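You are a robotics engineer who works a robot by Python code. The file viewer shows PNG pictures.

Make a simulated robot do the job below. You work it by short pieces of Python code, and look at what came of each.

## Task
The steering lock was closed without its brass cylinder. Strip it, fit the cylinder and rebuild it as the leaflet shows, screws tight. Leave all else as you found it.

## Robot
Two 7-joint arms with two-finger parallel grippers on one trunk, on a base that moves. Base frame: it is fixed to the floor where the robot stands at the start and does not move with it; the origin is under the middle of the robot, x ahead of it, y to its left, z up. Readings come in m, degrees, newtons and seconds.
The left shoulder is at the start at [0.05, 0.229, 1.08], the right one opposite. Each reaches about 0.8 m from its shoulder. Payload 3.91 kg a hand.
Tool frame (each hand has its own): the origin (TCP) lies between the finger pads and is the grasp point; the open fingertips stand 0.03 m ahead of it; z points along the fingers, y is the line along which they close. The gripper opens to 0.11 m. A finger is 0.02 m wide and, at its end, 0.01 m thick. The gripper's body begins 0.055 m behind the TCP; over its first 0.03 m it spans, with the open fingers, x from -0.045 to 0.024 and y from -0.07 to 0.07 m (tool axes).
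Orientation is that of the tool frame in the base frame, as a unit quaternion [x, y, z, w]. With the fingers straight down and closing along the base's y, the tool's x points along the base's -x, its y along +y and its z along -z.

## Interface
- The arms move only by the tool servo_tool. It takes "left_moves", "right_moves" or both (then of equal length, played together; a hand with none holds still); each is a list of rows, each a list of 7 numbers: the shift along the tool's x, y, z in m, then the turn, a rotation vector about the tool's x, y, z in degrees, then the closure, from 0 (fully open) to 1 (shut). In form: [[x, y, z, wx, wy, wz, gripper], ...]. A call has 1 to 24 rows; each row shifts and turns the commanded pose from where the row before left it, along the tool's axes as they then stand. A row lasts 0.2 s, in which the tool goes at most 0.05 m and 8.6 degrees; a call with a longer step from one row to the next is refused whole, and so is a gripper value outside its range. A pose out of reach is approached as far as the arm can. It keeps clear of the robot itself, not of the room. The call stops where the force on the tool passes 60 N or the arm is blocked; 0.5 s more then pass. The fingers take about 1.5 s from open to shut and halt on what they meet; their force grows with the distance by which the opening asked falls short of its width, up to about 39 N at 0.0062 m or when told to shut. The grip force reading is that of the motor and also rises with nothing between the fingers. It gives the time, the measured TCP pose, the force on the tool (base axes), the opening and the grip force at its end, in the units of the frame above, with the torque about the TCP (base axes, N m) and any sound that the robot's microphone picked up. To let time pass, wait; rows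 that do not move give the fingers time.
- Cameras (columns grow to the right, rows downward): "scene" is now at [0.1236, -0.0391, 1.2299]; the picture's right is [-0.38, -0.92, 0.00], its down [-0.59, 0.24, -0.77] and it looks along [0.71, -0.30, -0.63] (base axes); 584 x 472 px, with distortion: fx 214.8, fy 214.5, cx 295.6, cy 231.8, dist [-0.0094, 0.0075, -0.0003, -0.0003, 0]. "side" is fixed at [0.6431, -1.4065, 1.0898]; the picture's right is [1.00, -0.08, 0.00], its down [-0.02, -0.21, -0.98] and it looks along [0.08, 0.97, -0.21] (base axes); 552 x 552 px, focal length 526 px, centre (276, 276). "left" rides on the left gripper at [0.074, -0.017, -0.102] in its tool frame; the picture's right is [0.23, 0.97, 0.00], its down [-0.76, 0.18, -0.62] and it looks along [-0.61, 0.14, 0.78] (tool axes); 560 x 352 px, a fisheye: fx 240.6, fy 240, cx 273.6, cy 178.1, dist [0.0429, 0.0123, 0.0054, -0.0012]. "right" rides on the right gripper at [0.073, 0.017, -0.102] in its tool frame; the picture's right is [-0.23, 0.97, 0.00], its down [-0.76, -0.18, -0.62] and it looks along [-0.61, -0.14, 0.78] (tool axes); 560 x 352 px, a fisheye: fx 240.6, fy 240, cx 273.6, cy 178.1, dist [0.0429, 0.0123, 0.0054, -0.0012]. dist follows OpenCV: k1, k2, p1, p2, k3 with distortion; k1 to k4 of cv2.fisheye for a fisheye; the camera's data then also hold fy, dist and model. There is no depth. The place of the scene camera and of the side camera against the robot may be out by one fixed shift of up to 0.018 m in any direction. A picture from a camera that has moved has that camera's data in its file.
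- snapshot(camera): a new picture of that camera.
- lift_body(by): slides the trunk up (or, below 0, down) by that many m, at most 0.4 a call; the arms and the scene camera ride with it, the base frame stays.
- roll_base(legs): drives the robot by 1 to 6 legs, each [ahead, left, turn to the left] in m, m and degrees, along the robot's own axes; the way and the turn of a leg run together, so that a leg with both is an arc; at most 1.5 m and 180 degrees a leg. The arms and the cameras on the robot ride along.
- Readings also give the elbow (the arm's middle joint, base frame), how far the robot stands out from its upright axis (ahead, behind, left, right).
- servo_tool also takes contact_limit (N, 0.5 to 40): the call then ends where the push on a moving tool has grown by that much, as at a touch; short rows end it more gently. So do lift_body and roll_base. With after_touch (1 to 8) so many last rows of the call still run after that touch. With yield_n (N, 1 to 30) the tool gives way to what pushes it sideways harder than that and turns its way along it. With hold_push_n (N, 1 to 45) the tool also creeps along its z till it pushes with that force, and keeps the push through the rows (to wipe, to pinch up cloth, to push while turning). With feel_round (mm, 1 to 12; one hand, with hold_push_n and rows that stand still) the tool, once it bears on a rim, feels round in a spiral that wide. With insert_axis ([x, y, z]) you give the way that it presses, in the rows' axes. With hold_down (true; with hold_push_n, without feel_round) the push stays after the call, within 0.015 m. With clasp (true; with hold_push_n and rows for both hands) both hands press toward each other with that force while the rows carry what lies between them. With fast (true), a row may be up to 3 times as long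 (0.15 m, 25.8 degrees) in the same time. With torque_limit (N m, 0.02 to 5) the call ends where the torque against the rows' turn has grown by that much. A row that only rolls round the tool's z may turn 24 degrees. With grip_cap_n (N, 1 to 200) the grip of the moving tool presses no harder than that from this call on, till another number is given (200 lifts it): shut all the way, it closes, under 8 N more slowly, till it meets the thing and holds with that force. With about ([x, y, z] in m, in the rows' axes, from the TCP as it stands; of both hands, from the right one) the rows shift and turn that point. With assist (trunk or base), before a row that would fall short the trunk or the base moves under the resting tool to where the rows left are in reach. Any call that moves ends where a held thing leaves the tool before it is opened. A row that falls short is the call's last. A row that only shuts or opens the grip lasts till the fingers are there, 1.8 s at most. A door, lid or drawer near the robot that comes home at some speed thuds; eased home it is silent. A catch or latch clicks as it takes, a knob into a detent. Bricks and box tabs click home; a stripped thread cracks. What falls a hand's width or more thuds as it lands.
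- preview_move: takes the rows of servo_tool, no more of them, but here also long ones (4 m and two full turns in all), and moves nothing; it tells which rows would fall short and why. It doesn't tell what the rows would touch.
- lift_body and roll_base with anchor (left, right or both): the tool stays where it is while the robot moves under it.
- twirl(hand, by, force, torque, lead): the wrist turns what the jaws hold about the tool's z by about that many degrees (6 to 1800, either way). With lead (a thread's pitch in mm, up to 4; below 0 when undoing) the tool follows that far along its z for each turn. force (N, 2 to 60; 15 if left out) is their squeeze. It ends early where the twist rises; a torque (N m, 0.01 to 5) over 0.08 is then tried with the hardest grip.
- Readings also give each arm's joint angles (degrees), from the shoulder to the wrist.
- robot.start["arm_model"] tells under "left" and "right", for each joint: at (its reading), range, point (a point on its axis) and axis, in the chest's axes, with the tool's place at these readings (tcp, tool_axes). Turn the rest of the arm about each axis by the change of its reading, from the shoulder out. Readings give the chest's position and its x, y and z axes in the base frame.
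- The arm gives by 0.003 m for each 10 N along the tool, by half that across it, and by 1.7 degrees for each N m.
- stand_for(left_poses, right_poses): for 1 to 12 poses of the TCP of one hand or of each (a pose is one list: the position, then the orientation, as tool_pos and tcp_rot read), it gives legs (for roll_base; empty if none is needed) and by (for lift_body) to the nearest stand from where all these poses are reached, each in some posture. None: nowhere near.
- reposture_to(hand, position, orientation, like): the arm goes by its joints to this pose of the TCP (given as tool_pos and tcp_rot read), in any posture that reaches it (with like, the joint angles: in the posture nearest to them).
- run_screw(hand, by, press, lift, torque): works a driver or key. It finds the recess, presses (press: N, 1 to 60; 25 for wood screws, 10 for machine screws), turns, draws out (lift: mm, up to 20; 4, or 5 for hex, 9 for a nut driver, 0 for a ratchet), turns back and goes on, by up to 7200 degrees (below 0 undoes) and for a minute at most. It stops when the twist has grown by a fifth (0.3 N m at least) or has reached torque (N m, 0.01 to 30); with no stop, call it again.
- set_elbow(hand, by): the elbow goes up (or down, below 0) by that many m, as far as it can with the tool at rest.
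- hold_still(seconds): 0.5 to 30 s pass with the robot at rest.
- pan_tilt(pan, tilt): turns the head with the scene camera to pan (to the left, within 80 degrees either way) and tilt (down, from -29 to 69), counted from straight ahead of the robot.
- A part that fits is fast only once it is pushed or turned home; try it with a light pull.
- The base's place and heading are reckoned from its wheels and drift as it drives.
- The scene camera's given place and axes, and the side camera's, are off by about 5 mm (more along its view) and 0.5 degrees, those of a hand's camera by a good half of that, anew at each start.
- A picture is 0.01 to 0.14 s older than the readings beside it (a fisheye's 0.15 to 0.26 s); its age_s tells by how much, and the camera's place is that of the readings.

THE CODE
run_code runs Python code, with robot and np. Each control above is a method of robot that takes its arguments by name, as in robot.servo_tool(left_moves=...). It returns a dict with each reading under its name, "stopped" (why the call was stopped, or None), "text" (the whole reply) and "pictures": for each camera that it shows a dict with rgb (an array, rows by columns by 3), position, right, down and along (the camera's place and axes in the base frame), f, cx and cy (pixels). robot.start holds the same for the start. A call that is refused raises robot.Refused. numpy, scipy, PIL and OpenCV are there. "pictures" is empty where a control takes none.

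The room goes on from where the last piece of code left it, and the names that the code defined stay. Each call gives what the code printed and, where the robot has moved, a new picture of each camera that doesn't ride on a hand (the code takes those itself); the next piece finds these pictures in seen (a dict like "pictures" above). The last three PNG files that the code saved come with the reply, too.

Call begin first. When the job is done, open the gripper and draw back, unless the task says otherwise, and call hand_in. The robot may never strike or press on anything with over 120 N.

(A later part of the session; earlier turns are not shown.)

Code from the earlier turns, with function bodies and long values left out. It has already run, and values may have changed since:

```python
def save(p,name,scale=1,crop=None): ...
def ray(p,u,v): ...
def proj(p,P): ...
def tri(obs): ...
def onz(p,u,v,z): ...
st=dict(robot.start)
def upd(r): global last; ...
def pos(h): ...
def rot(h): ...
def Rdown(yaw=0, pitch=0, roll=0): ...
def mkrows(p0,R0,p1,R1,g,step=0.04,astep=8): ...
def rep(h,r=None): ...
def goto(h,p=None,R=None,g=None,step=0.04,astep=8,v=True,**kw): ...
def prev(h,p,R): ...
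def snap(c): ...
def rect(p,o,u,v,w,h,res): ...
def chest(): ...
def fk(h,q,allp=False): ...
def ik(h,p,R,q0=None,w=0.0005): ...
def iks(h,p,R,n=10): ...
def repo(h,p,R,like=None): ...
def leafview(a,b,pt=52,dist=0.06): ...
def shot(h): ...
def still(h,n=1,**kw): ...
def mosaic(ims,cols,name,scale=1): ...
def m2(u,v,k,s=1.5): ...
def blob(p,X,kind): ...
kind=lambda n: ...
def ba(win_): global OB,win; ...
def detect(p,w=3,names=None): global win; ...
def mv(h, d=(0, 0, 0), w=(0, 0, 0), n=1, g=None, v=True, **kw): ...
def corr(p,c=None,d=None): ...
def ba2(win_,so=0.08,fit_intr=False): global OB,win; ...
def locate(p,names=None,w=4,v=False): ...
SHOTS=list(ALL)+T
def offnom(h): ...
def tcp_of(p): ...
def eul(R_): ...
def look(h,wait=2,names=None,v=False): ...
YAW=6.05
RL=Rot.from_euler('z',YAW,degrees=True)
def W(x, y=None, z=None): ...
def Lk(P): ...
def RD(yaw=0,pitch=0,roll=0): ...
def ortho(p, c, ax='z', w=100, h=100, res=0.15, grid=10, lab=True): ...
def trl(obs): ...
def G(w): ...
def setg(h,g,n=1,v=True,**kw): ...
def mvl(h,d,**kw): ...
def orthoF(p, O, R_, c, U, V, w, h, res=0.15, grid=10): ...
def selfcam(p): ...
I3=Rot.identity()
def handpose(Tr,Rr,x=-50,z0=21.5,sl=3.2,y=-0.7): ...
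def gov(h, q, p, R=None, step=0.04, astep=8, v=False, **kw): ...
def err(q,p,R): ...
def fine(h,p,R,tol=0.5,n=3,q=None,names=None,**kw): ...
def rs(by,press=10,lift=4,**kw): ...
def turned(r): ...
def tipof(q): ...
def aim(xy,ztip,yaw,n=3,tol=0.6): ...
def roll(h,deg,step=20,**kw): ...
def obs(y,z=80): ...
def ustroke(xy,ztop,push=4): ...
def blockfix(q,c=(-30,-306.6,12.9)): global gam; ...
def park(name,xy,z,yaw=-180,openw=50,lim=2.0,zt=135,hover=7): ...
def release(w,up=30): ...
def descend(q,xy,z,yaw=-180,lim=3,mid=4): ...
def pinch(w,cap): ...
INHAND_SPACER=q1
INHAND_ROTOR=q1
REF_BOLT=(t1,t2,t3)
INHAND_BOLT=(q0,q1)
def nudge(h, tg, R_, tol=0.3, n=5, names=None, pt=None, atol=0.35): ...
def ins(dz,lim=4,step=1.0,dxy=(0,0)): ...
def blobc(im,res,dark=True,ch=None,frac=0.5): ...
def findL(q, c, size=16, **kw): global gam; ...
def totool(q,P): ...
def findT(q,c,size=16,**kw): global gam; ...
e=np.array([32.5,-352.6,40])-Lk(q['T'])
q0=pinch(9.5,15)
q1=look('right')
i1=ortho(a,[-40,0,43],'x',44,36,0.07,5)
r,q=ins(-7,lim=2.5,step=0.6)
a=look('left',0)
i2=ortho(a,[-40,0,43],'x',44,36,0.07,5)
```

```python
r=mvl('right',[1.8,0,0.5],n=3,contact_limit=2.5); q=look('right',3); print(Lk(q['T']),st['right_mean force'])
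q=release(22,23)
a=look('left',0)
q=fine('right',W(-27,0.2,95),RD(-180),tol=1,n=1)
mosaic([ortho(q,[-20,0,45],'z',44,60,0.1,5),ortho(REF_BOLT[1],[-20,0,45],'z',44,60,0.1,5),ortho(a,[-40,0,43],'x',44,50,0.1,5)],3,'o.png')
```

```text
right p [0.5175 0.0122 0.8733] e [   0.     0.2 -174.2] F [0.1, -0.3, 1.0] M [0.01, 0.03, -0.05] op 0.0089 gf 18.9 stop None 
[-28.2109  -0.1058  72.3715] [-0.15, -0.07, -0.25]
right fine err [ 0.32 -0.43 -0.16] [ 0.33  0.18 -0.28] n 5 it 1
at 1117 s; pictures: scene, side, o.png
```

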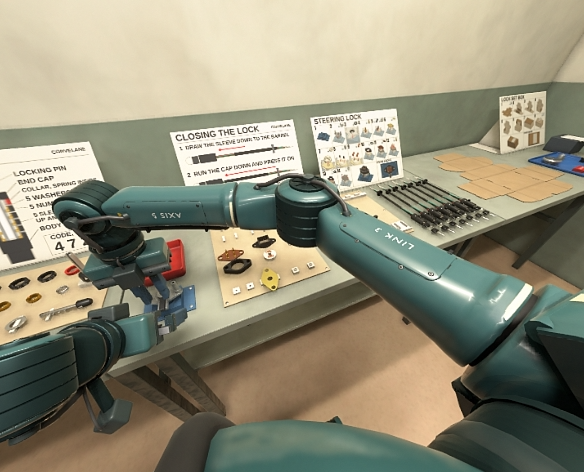

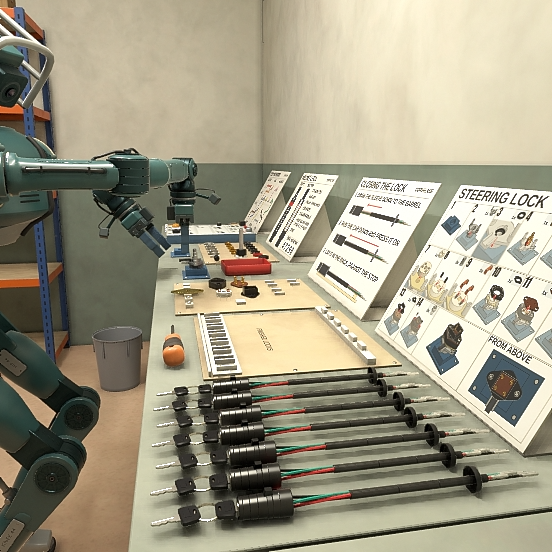

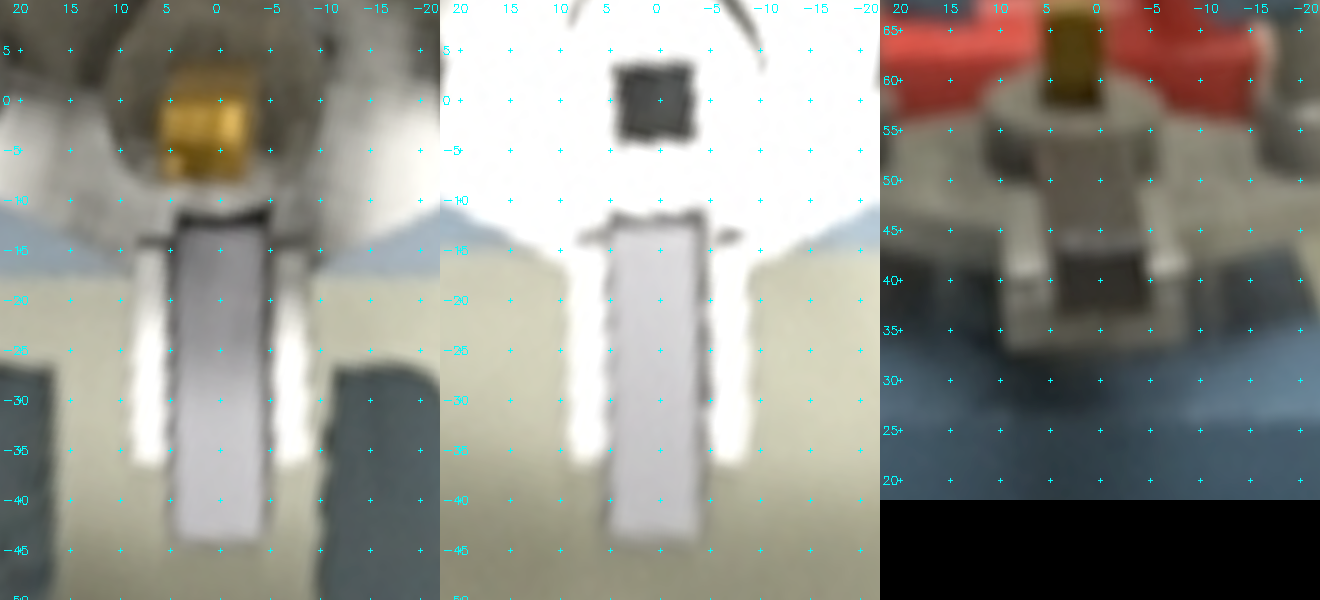

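```python
def posts(q): return [findL(q,[-0.3,y,67.5],size=7.5)[0].round(2) for y in(29.2,-28.8)]
mvl('right',[15,0,30],n=3,g=G(86),v=False)
goto('right',W(0,0,125),RD(-180),v=False); p1=look('right'); print(posts(p1))
goto('right',W(0,0,125),RD(-90),v=False); p2=look('right'); print(posts(p2))
o=[]
for k in range(2):
    obs_=[(p,*proj(p,W(posts(p)[k]))) for p in(p1,p2)]; print(trl(obs_))
goto('right',W(-20,-120,135),RD(-90),g=G(84),v=False)
goto('right',W(-30,-236.4,110),RD(-90),v=False)
goto('right',W(-30,-236.4,60),RD(-90),step=0.02,v=False); q=look('right'); print(Lk(q['T']),Lk(pos('right')),q['n'])
gam=1
save(ortho(q,[-30,-236,12.4],'z',60,90,0.12,5),'o.png')
for x in(-1,-30,-59): print(findL(q,[x,-236.4,12.4],size=15 if x!=-30 else 18,ch=lambda im:im[...,1]))
```

```text
[array([-0.17, 29.66, 67.5 ]), array([ -0.52, -28.97,  67.5 ])]
[array([ 0.07, 29.2 , 67.5 ]), array([ -0.25, -29.38,  67.5 ])]
(array([ 0.1, 29.5, 68.3]), array([0., 0.]))
(array([ -0.2, -28.9,  68.2]), array([0., 0.]))
[ -29.4763 -239.7122   60.5944] [ -29.7338 -238.7962   60.7   ] 1
(array([  -0.9968, -236.7728,   12.4   ]), array([10.3, 10.5]), -14.6)
(array([ -30.52, -236.52,   12.4 ]), array([12.9, 13.2]), -0.0)
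(array([ -61.2025, -236.7891,   12.4   ]), array([13.7, 11. ]), 26.2)
at 1126 s; pictures: scene, side, o.png
```

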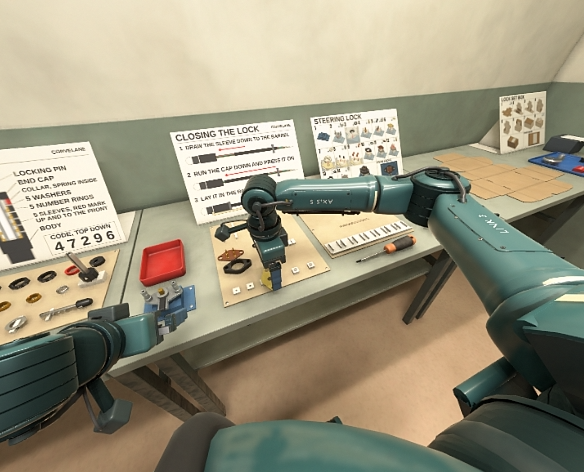

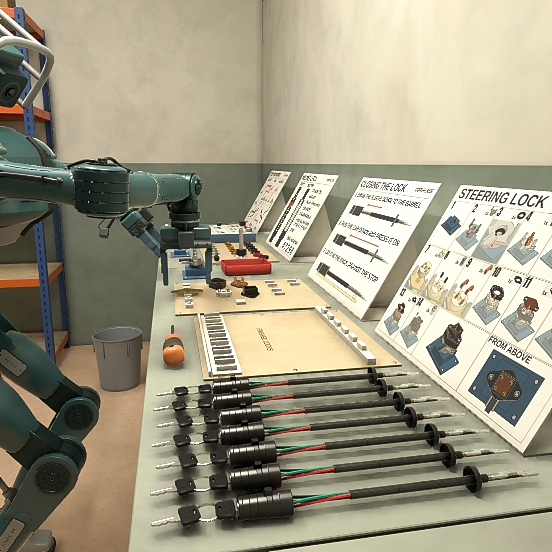

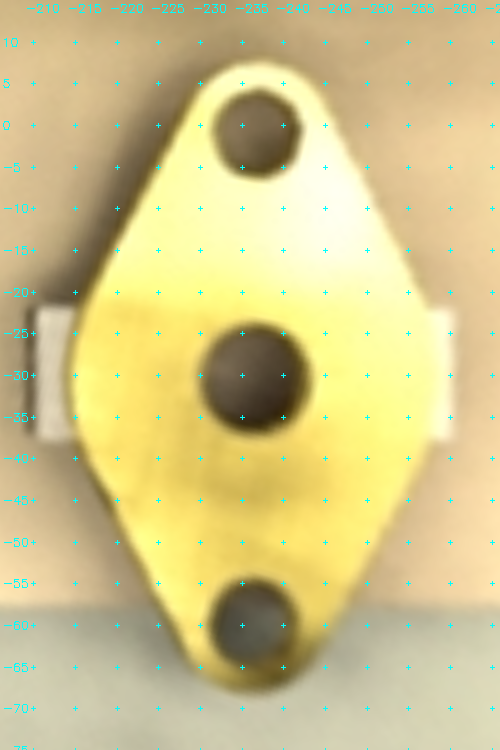

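```python
POSTC=np.array([-0.05,0.3]); 
e=np.array([-30.0,-236.6,39.2])-Lk(q['T'])
mv('right',RL.apply(e*0.001),[0,0,-84.4-eul(q['R'])[2]],n=10,contact_limit=3)
q0=pinch(74,18)
mvl('right',[0,0,15],n=5,v=False); q1=look('right')
def holesT(q,z,ch=None,dark=True):
    return [findT(q,[0,y-0.4,z],size=14 if y else 18,ch=ch,dark=dark) for y in(-29.2,0,29.2)]
print(holesT(q0,26.6,lambda im:im[...,1]))
mosaic([orthoF(selfcam(x),np.zeros(3),I3,[0,0,26.6],[0,1,0],[-1,0,0],90,50,0.08,5) for x in(q0,q1)],1,'o.png')
```

```text
right p [ 0.5391 -0.2216  0.84  ] e [  0.1   0.1 -84.4] F [-0.3, -0.2, 0.2] M [0.02, 0.03, 0.0] op 0.0842 gf 0.2 stop None 
pinch [ -30.27 -237.51   38.92] [ -0.03  -0.03 -84.4 ] 0.074 15.3 [0.06, -0.07, -0.18]
[(array([  1.32, -30.64,  26.6 ]), array([12.9, 13.2]), -0.0), (array([ 1.3 , -0.63, 26.6 ]), array([13. , 12.5]), -8.1), (array([ 1.16, 28.74, 26.6 ]), array([10.5, 10.6]), 45.0)]
at 1133 s; pictures: scene, side, o.png
```

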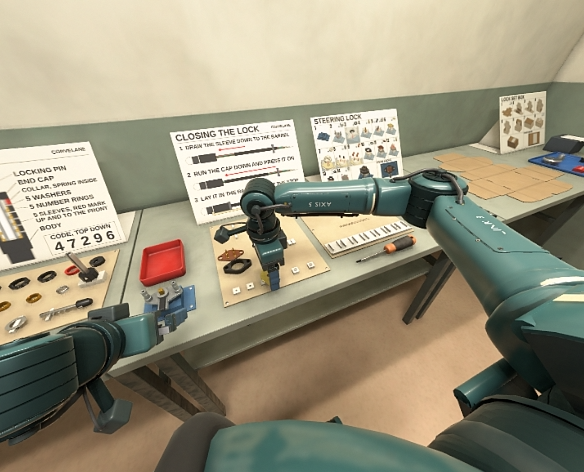

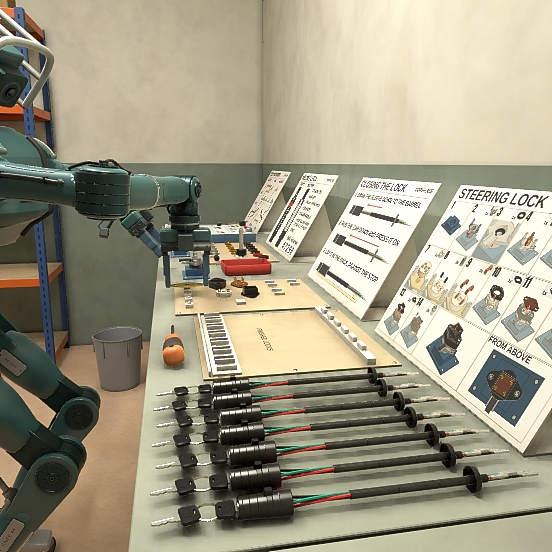

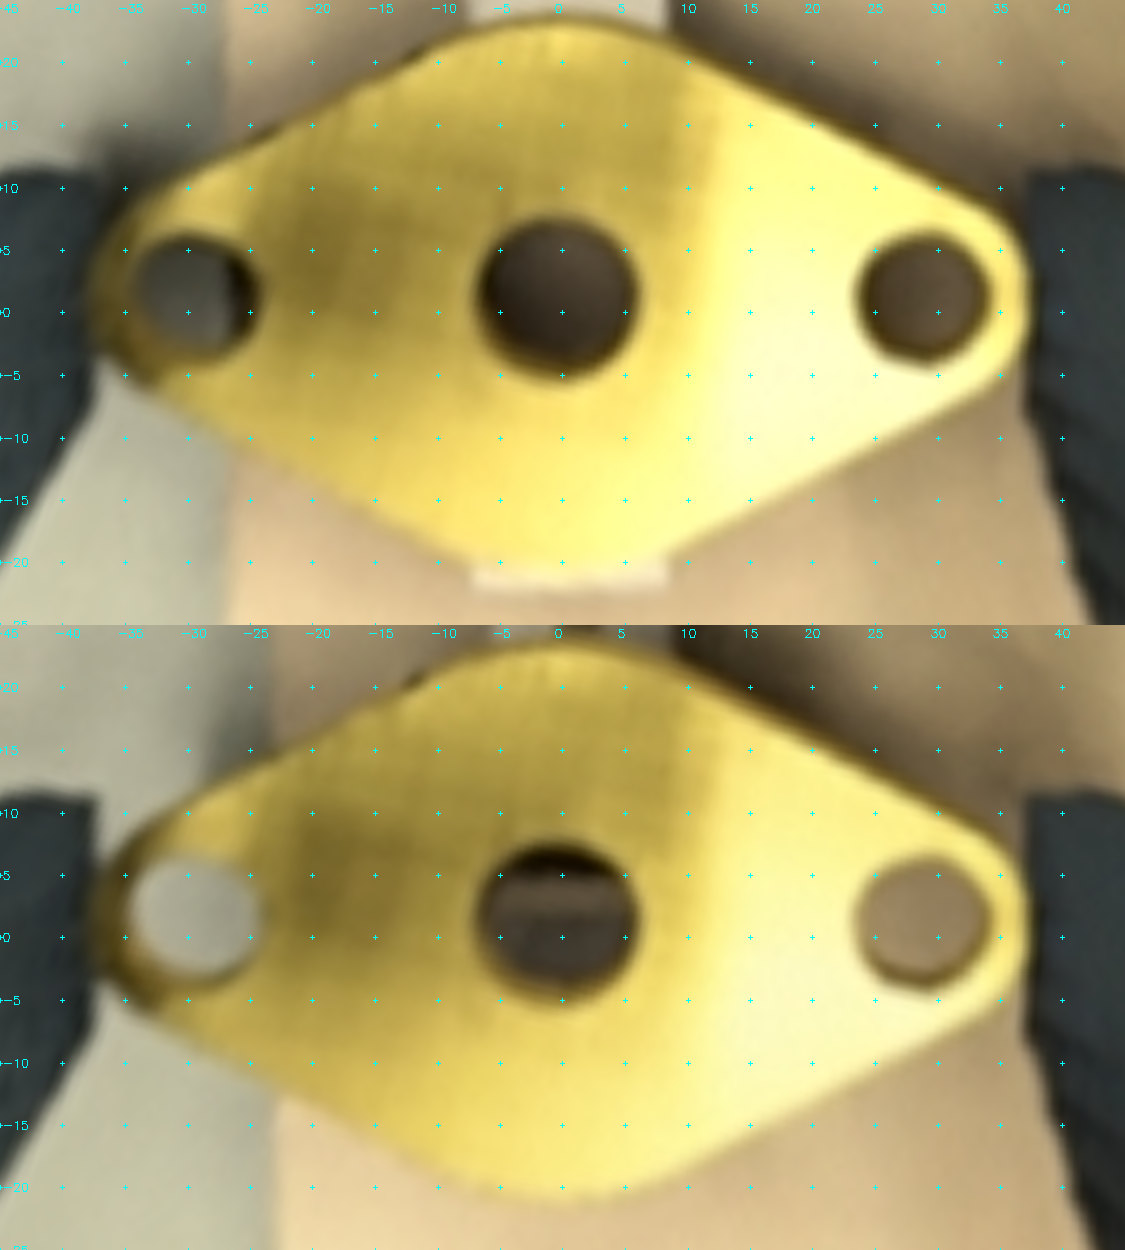

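```python
mvl('right',[0,0,82],n=4,v=False)
goto('right',W(-10,-120,138),RD(-150),step=0.025,astep=5,v=False)
goto('right',W(0,0,135),RD(-180.3),step=0.025,astep=5,v=False)
goto('right',W(-1,0,106),RD(-180.3),step=0.015,v=False)
YP=[1.1,-0.45,29.1]
q=nudge('right',[*POSTC,71.5],RD(-180.3),pt=YP,tol=0.25,atol=0.3)
a=look('left',0); gam=0.8
mosaic([ortho(a,[0,0,66],'x',90,30,0.07,5),ortho(q,[0,0,68.2],'z',90,40,0.07,5)],1,'o.png')
```

```text
nudge err [0.18 0.02 0.61] [-0.17 -0.18  0.05] it 3 n 5
at 1144 s; pictures: scene, side, o.png
```

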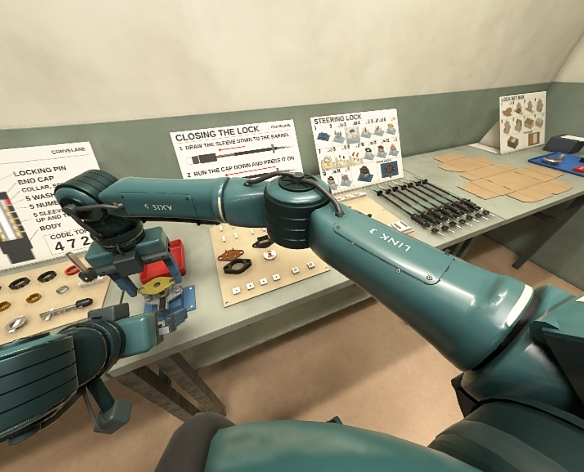

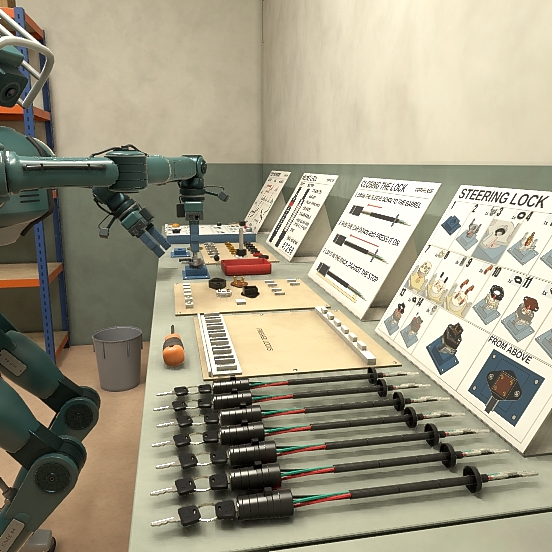

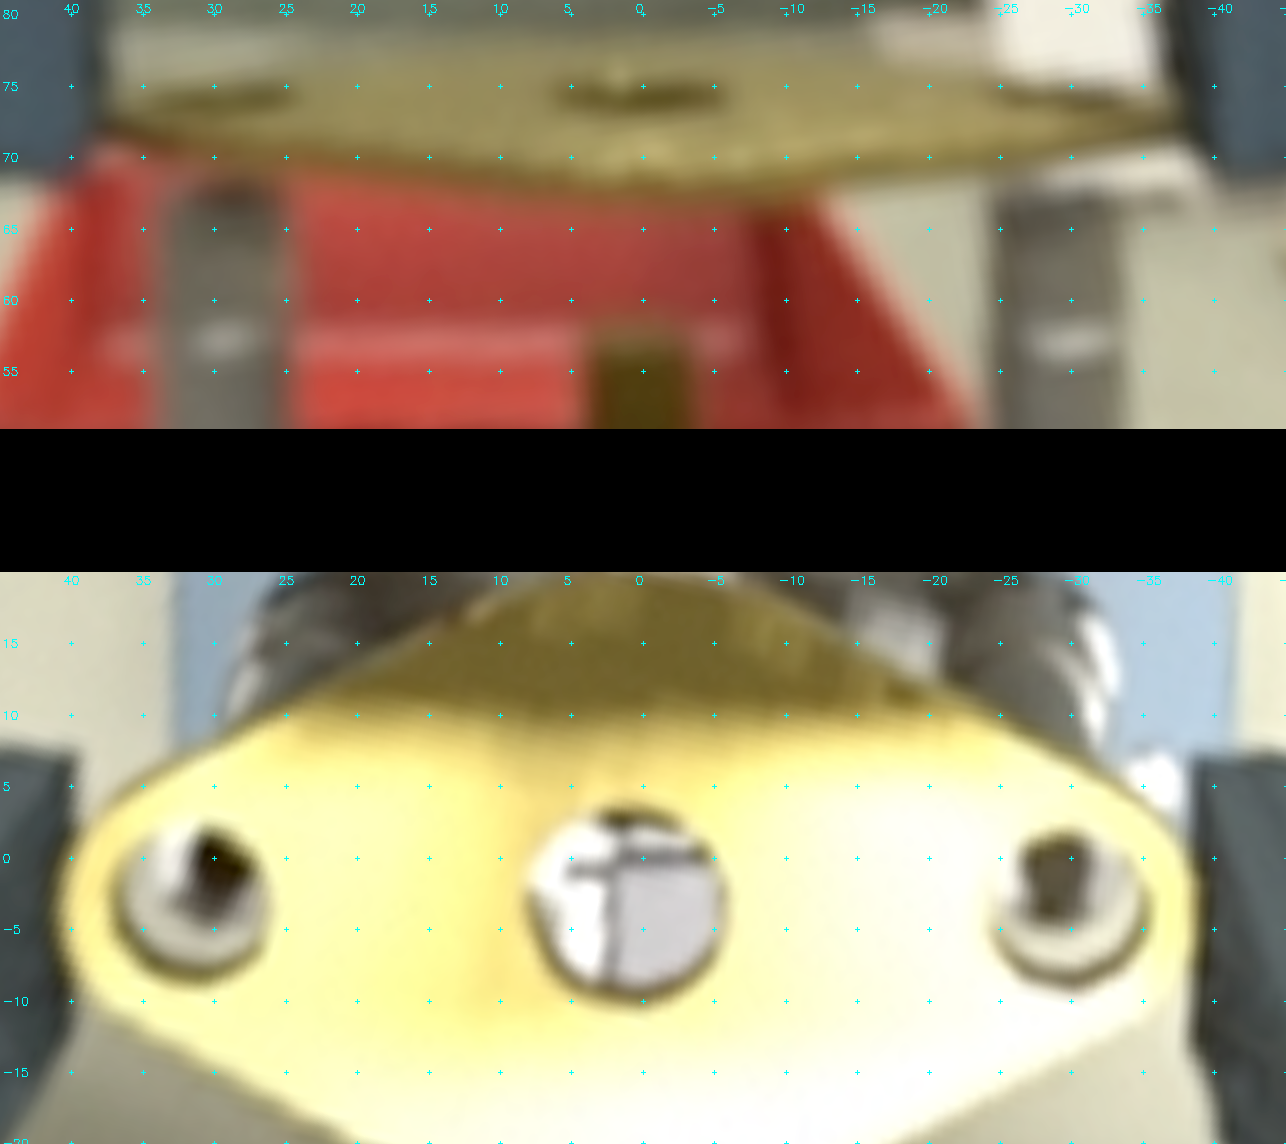

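```python
r,q=ins(-8,lim=2.2,step=0.6)
if not r['stopped']: r,q=ins(-21,lim=2.5)
a=look('left',0)
mosaic([ortho(a,[0,0,52],'x',90,40,0.08,5),ortho(q,[0,0,48],'z',90,50,0.08,5)],1,'o.png')
```

```text
ins [-0.77 -0.18 92.43] [0.12 0.1 ] -174.23 F [-0.   0.1 -0.4]   []
ins [-0.89  0.01 76.05] [0.11 0.24] -174.27 F [ 0.2 -0.5  0. ] STOP  []
at 1153 s; pictures: scene, side, o.png
```

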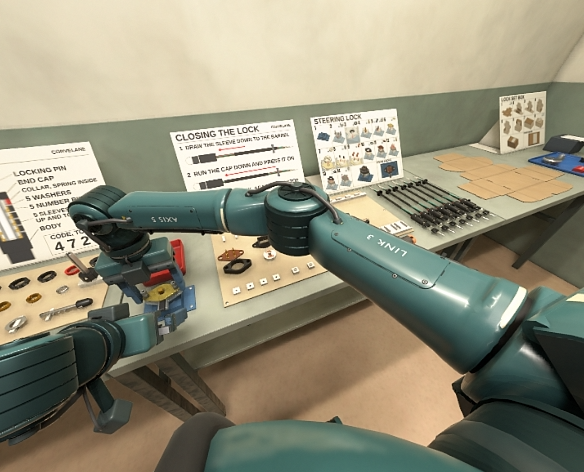

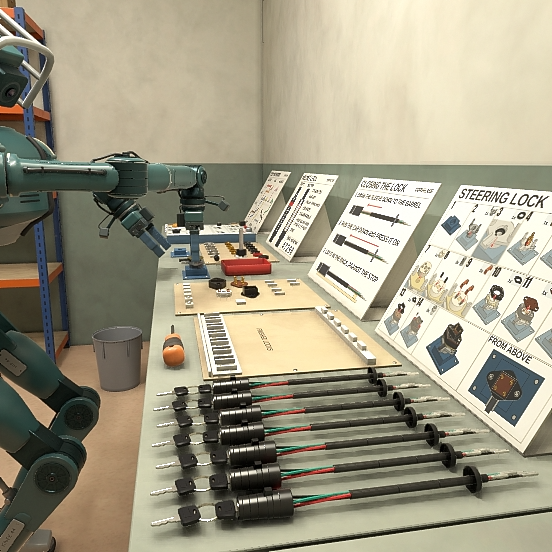

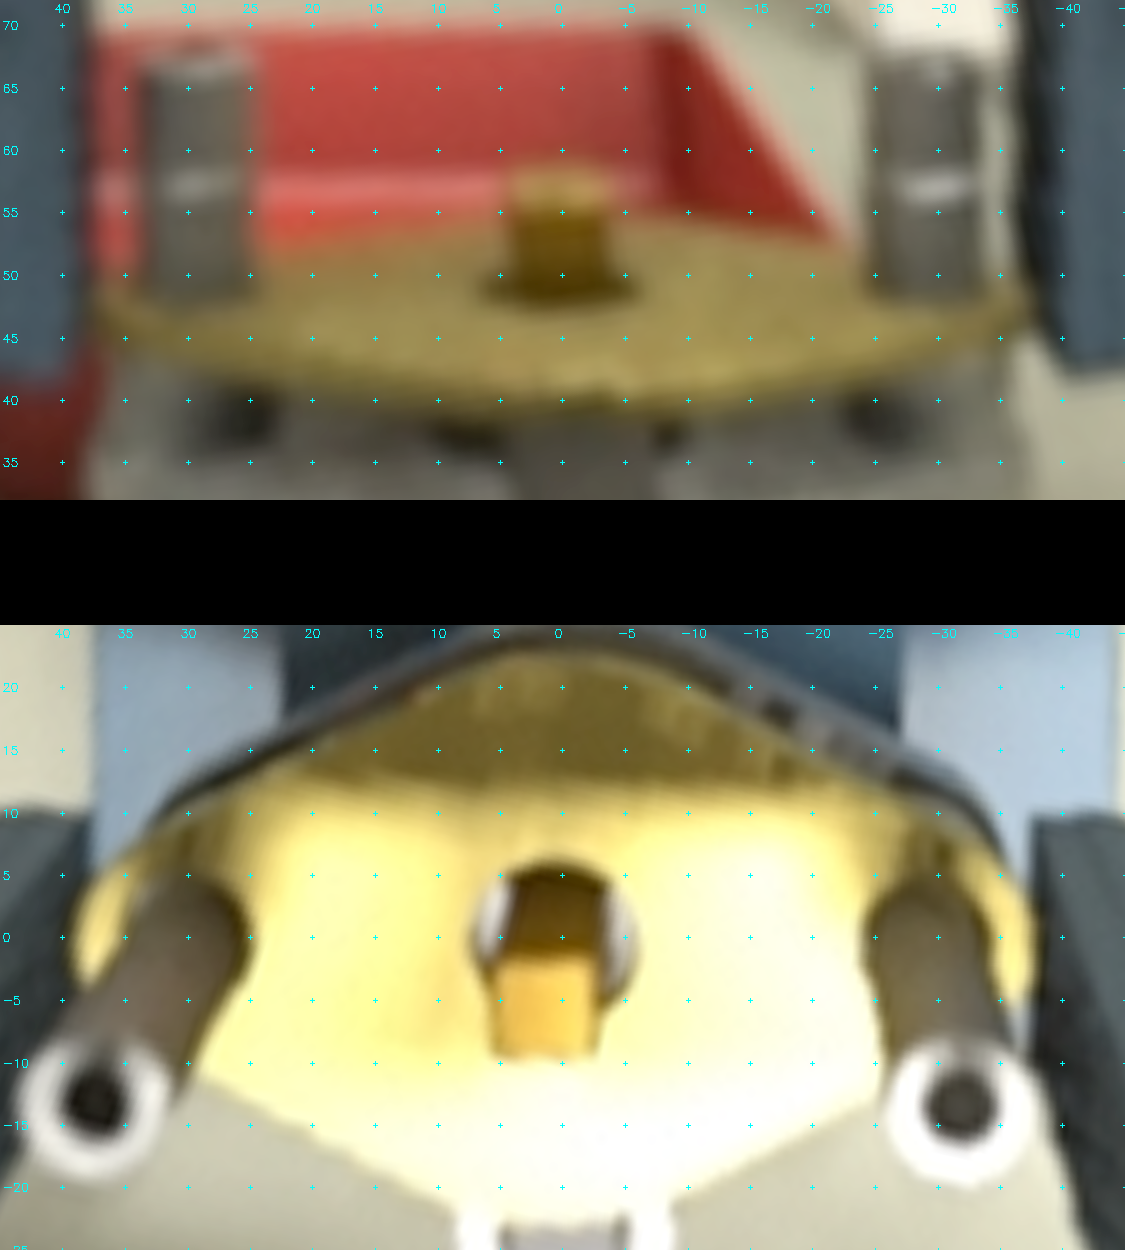

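```python
r,q=ins(-2.5,lim=4,step=0.4)
mvl('right',[0,0,0.8],v=False)
q=release(86,45); a=look('left',0)
old=[p for p in SHOTS if p['h']=='left' and abs(Lk(p['T'])[0]+97)<3]; print(len(old))
mosaic([ortho(a,[0,0,48],'x',90,36,0.08,5),ortho(corr(old[1]),[0,0,48],'x',90,36,0.08,5)],1,'o.png')
```

```text
ins [-0.92  0.05 76.  ] [0.12 0.23] -174.27 F [ 0.2 -0.2  0.1] STOP  []
Traceback (most recent call last):
  File "code102", line 5, in <module>
    old=[p for p in SHOTS if p['h']=='left' and abs(Lk(p['T'])[0]+97)<3]; print(len(old))
                                                       ~^^^^^
KeyError: 'T'
at 1159 s; pictures: scene, side
```

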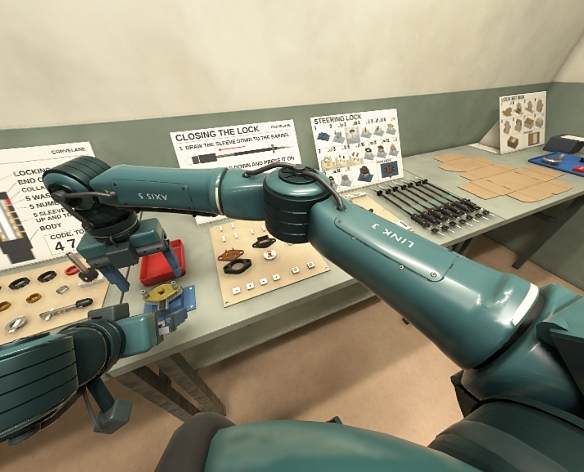

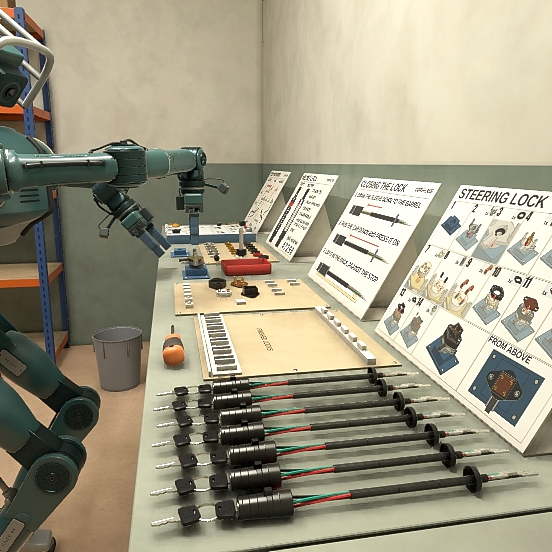

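```python
old=[p for p in SHOTS if p['h']=='left' and 'T' in p and abs(Lk(p['T'])[0]+97)<3]; print(len(old))
mosaic([ortho(a,[0,0,48],'x',90,36,0.08,5),ortho(corr(old[1]),[0,0,48],'x',90,36,0.08,5)],1,'o.png')
```

```text
23
at 1159 s; pictures: o.png
```

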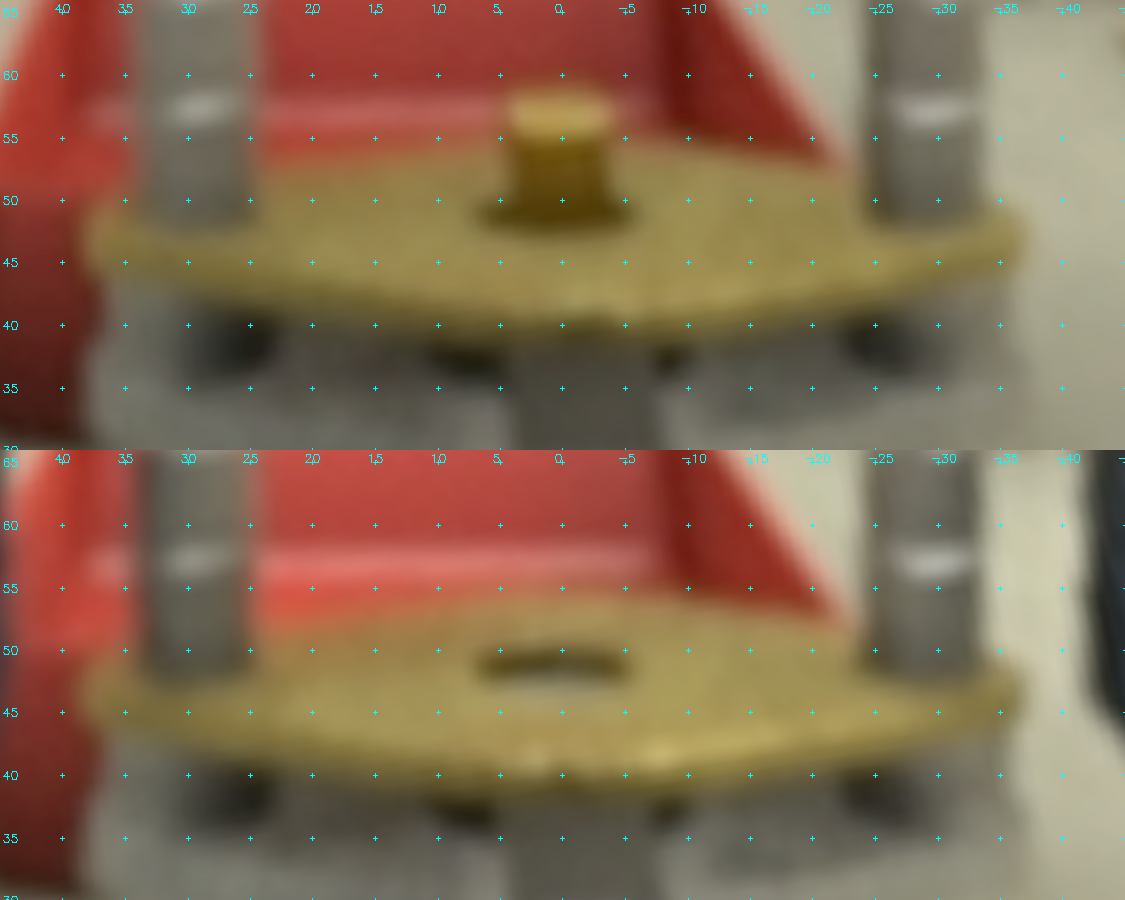

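```python
mvl('right',[0,0,15],v=False)
goto('right',W(40,-200,135),RD(-180),g=G(47),v=False)
goto('right',W(52,-262,105),RD(-180),v=False)
goto('right',W(52,-262,60),RD(-180),step=0.02,v=False); q=look('right')
c,wh,ang=findL(q,[52,-262,14.2],size=12); print(c,wh,ang,Lk(q['T']),Lk(pos('right')),eul(q['R']),q['n'])
zt=(Lk(q['T'])[2]+Lk(pos('right'))[2])/2
e=np.array([c[0],c[1]-0.4,37.0])-[*Lk(q['T'])[:2],zt]
r=mv('right',RL.apply(e*0.001),[0,0,YAW-180-eul(q['R'])[2]],n=10,contact_limit=3)
assert not r['stopped']
q0=pinch(36.5,12)
mvl('right',[0,0,15],n=5,v=False); q1=look('right')
print(findT(q0,[0,-0.4,22.8],size=12),findT(INHAND_ROTOR,[0,-0.4,22.7],size=12))
gam=1.2
mosaic([orthoF(selfcam(x),np.zeros(3),I3,[0,0,22.8],[0,1,0],[-1,0,0],48,48,0.08,5) for x in(q0,q1,INHAND_ROTOR)],3,'o.png')
```

```text
[  52.6  -260.76   14.2 ] [8.9 8.2] -0.0 [  51.8119 -261.2091   59.8687] [  52.2082 -260.7549   59.6   ] [  -0.1652   -0.1657 -173.8506] 2
right p [ 0.6245 -0.2376  0.838 ] e [  -0.    -0.1 -174. ] F [0.3, 1.0, -0.4] M [0.01, 0.01, 0.04] op 0.0472 gf 0.0 stop None 
pinch [  53.58 -261.37   38.44] [   0.13    0.23 -173.95] 0.0355 11.0 [-0.07, 0.28, 0.03]
(array([-0.68, -0.33, 22.8 ]), array([8.2, 8.6]), -0.8) (array([ 0.21, -0.56, 22.7 ]), array([8.4, 8.7]), -1.0)
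at 1170 s; pictures: scene, side, o.png
```

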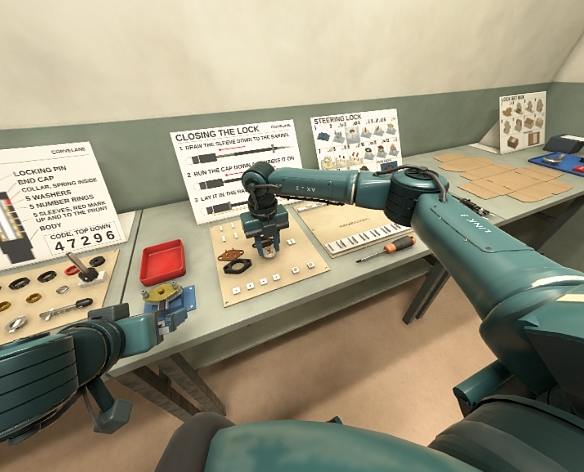

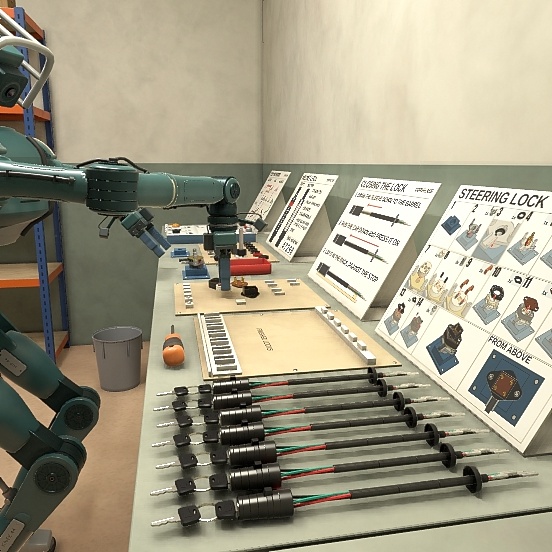

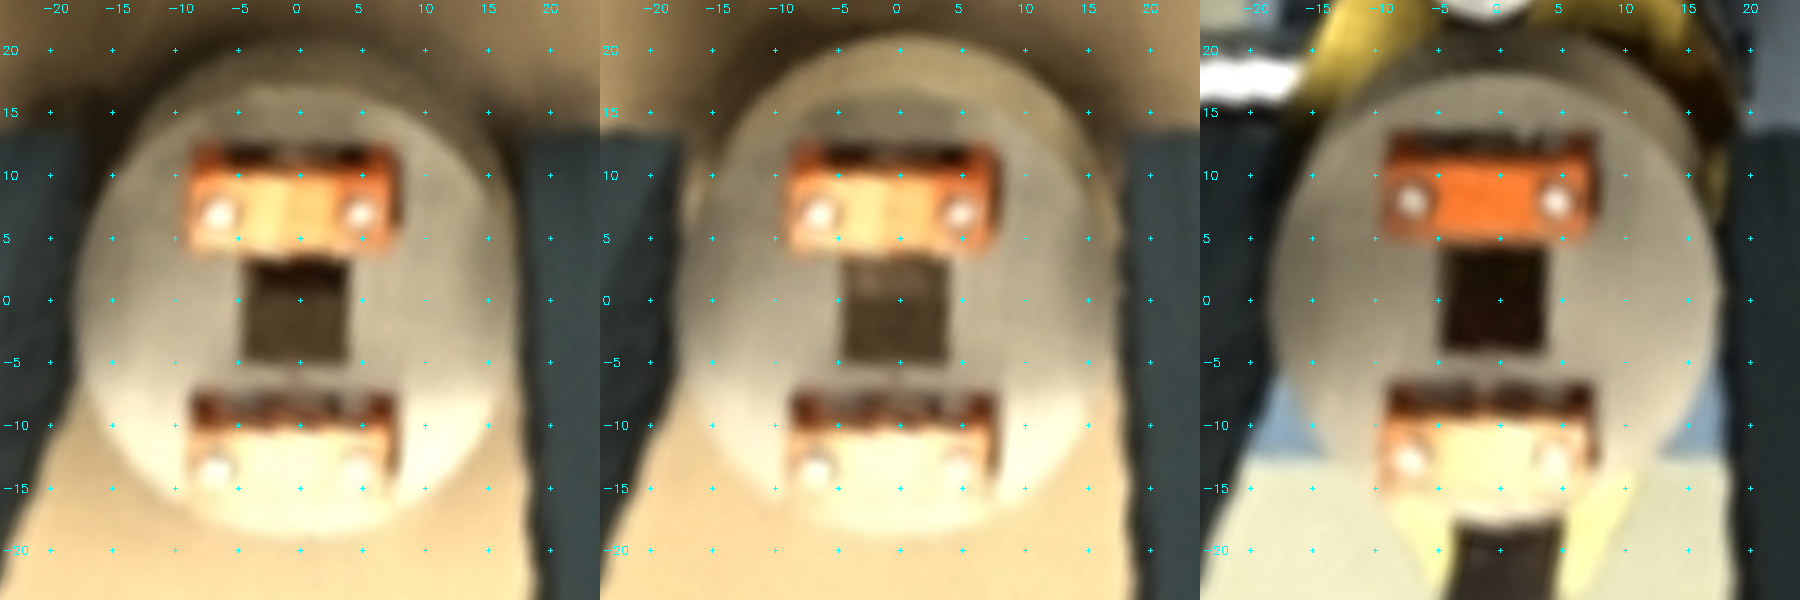

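```python
mvl('right',[0,0,85],n=6,v=False)
goto('right',W(20,-120,138),RD(-120),step=0.02,astep=4,v=False)
goto('right',W(0,1.5,135),RD(-90),step=0.02,astep=4,v=False)
goto('right',W(0.3,1.7,112),RD(-90),step=0.012,v=False)
RP=[-1.5,-0.45,35.0]
q=nudge('right',[0,0.25,73],RD(-90),pt=RP,tol=0.7,n=2)
mvl('right',[0,0,-12],n=5,contact_limit=2.5,v=False)
q=nudge('right',[0,0.25,61],RD(-90),pt=RP,tol=0.25)
a=look('left',0); gam=0.8
mosaic([ortho(a,[0,0,62],'x',76,36,0.07,5)],1,'o.png')
```

```text
nudge err [0.39 0.19 0.62] [-0.06  0.19 -0.16] it 2 n 2
nudge err [-0.03 -0.18  0.47] [-0.15  0.27 -0.26] it 5 n 2
at 1191 s; pictures: scene, side, o.png
```

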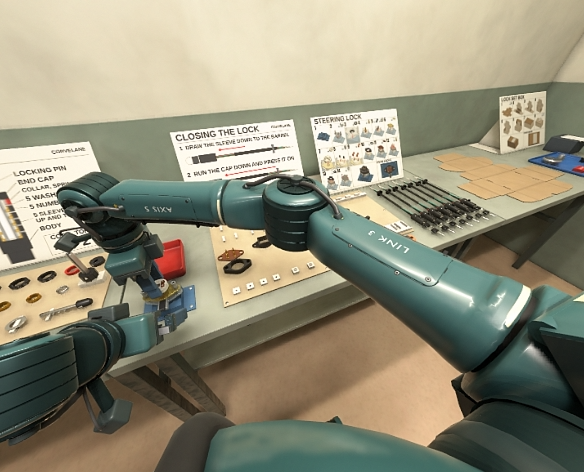

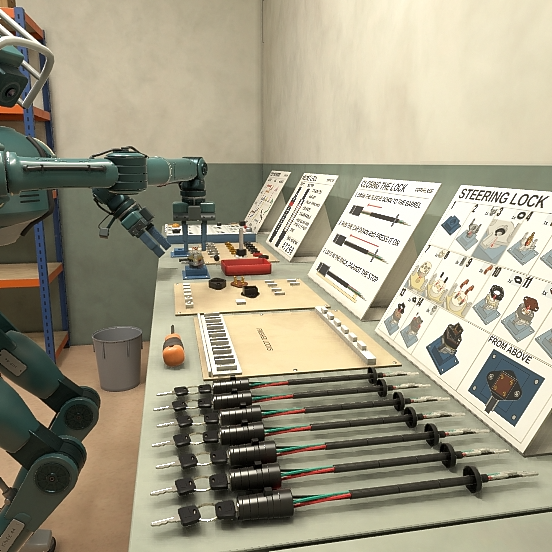

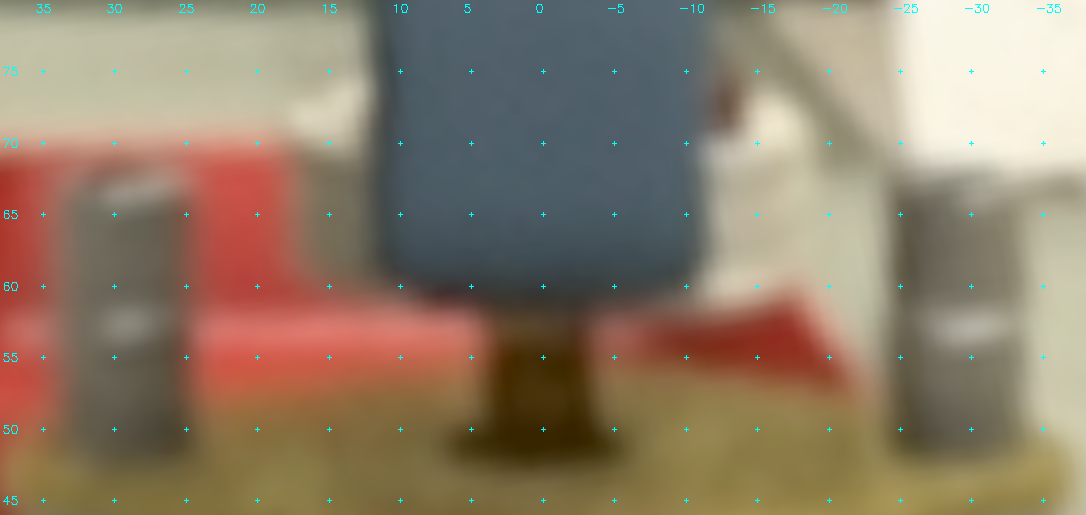

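```python
RP=[-2.0,-0.45,35.3]
q=nudge('right',[0,0.3,60.5],RD(-90),pt=RP,tol=0.22)
r,q=ins(-7,lim=2.2,step=0.6)
if not r['stopped']: r,q=ins(-8,lim=2.5,step=0.6)
a=look('left',0)
mosaic([ortho(a,[0,0,56],'x',76,36,0.08,5),ortho(q,[0,0,59],'z',76,46,0.08,5)],1,'o.png')
```

```text
nudge err [0.04 0.03 0.36] [-0.15  0.23 -0.25] it 2 n 2
ins [ 1.09  1.77 87.86] [-0.22 -0.07] -84.08 F [ 0.2 -0.2 -0.1]   []
ins [ 0.79  1.95 83.59] [-0.22 -0.  ] -84.11 F [ 0.1 -0.  -0.1] STOP  []
at 1201 s; pictures: scene, side, o.png
```

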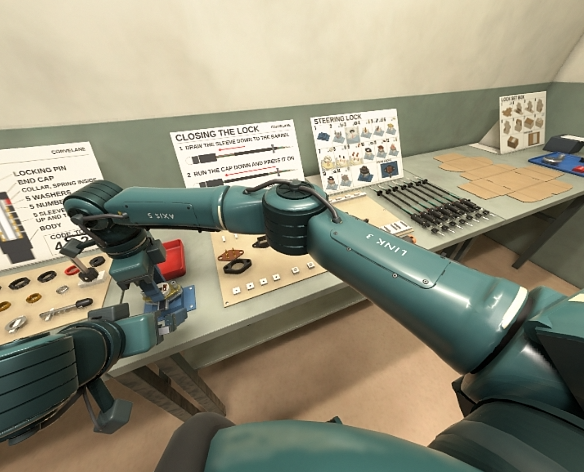

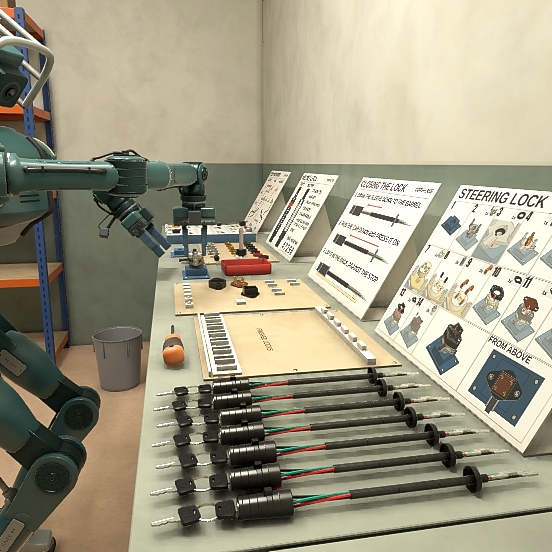

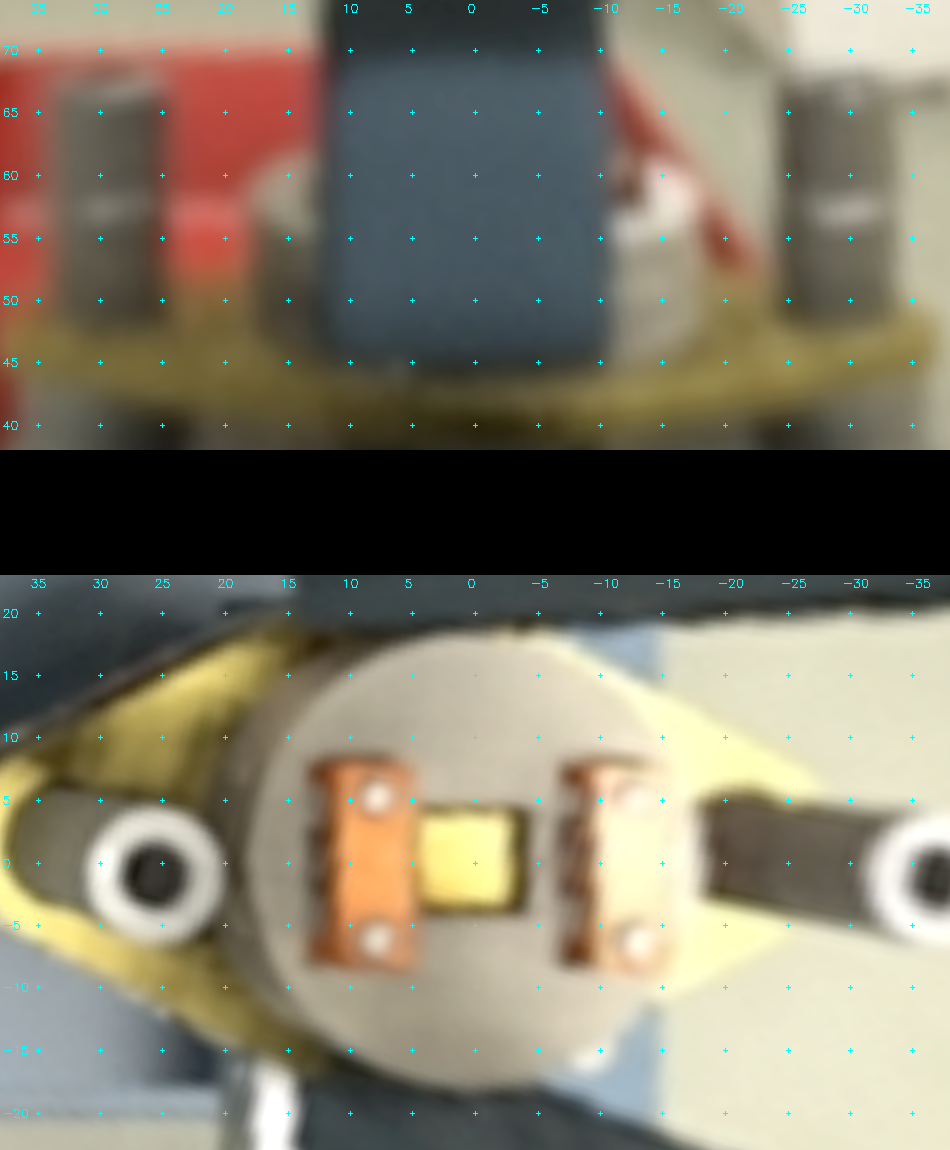

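```python
q=release(47,50); a=look('left',0)
i1=ortho(a,[0,0,56],'x',90,40,0.1,5)
goto('right',W(30,-110,135),RD(-150),g=G(86),v=False)
goto('right',W(45,-170,105),RD(-180),v=False)
goto('right',W(45,-170,62),RD(-180),step=0.02,v=False); q=look('right')
hs=[findL(q,[45,y,18.2],size=14) for y in(-140.8,-199.2)]; print(hs,Lk(q['T']),Lk(pos('right')),eul(q['R']),q['n'])
c=(hs[0][0]+hs[1][0])/2; dv=hs[0][0]-hs[1][0]; yw=-np.degrees(np.arctan2(dv[0],dv[1])); print(c,yw,np.linalg.norm(dv))
e=np.array([c[0],c[1]-0.4,39.3])-Lk(q['T'])
r=mv('right',RL.apply(e*0.001),[0,0,YAW-180+yw-eul(q['R'])[2]],n=10,contact_limit=3)
assert not r['stopped']
q0=pinch(74,18)
mvl('right',[0,0,15],n=5,v=False); q1=look('right')
zt=Lk(q0['T'])[2]-18.2
print([findT(q0,[0,y-0.4,zt],size=14) for y in(-29.2,29.2)],[findT(INHAND_SPACER,[0,y-0.4,21.3],size=14) for y in(-29.2,29.2)])
gam=0.8
mosaic([i1]+[orthoF(selfcam(x),np.zeros(3),I3,[0,0,zt],[0,1,0],[-1,0,0],90,50,0.1,5) for x in(q0,q1)],2,'o.png')
```

```text
[(array([  44.96, -140.44,   18.2 ]), array([10.4, 10.5]), 45.0), (array([  45.072, -199.024,   18.2  ]), array([10.7, 10.7]), 26.6)] [  44.7324 -170.5627   59.9484] [  43.8573 -168.7624   60.1   ] [  -0.1404   -0.1825 -173.7097] 4
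[  45.016 -169.732   18.2  ] 0.10953599015192389 58.584107912240576
right p [ 0.6082 -0.1473  0.8404] e [  -0.1   -0.2 -173.7] F [0.3, -0.4, -0.5] M [0.02, 0.03, -0.02] op 0.0854 gf 0.1 stop None 
pinch [  45.27 -170.92   39.87] [  -0.14   -0.19 -174.06] 0.074 15.7 [0.01, -0.05, 0.2]
[(array([  0.55, -30.87,  21.67]), array([12.4, 12.2]), -0.0), (array([-0.18, 28.76, 21.67]), array([10.5, 10.7]), 43.2)] [(array([ -0.31, -30.4 ,  21.3 ]), array([10.6,  9.8]), -31.7), (array([-0.72, 29.23, 21.3 ]), array([ 9.2, 10.9]), 13.1)]
at 1216 s; pictures: scene, side, o.png
```

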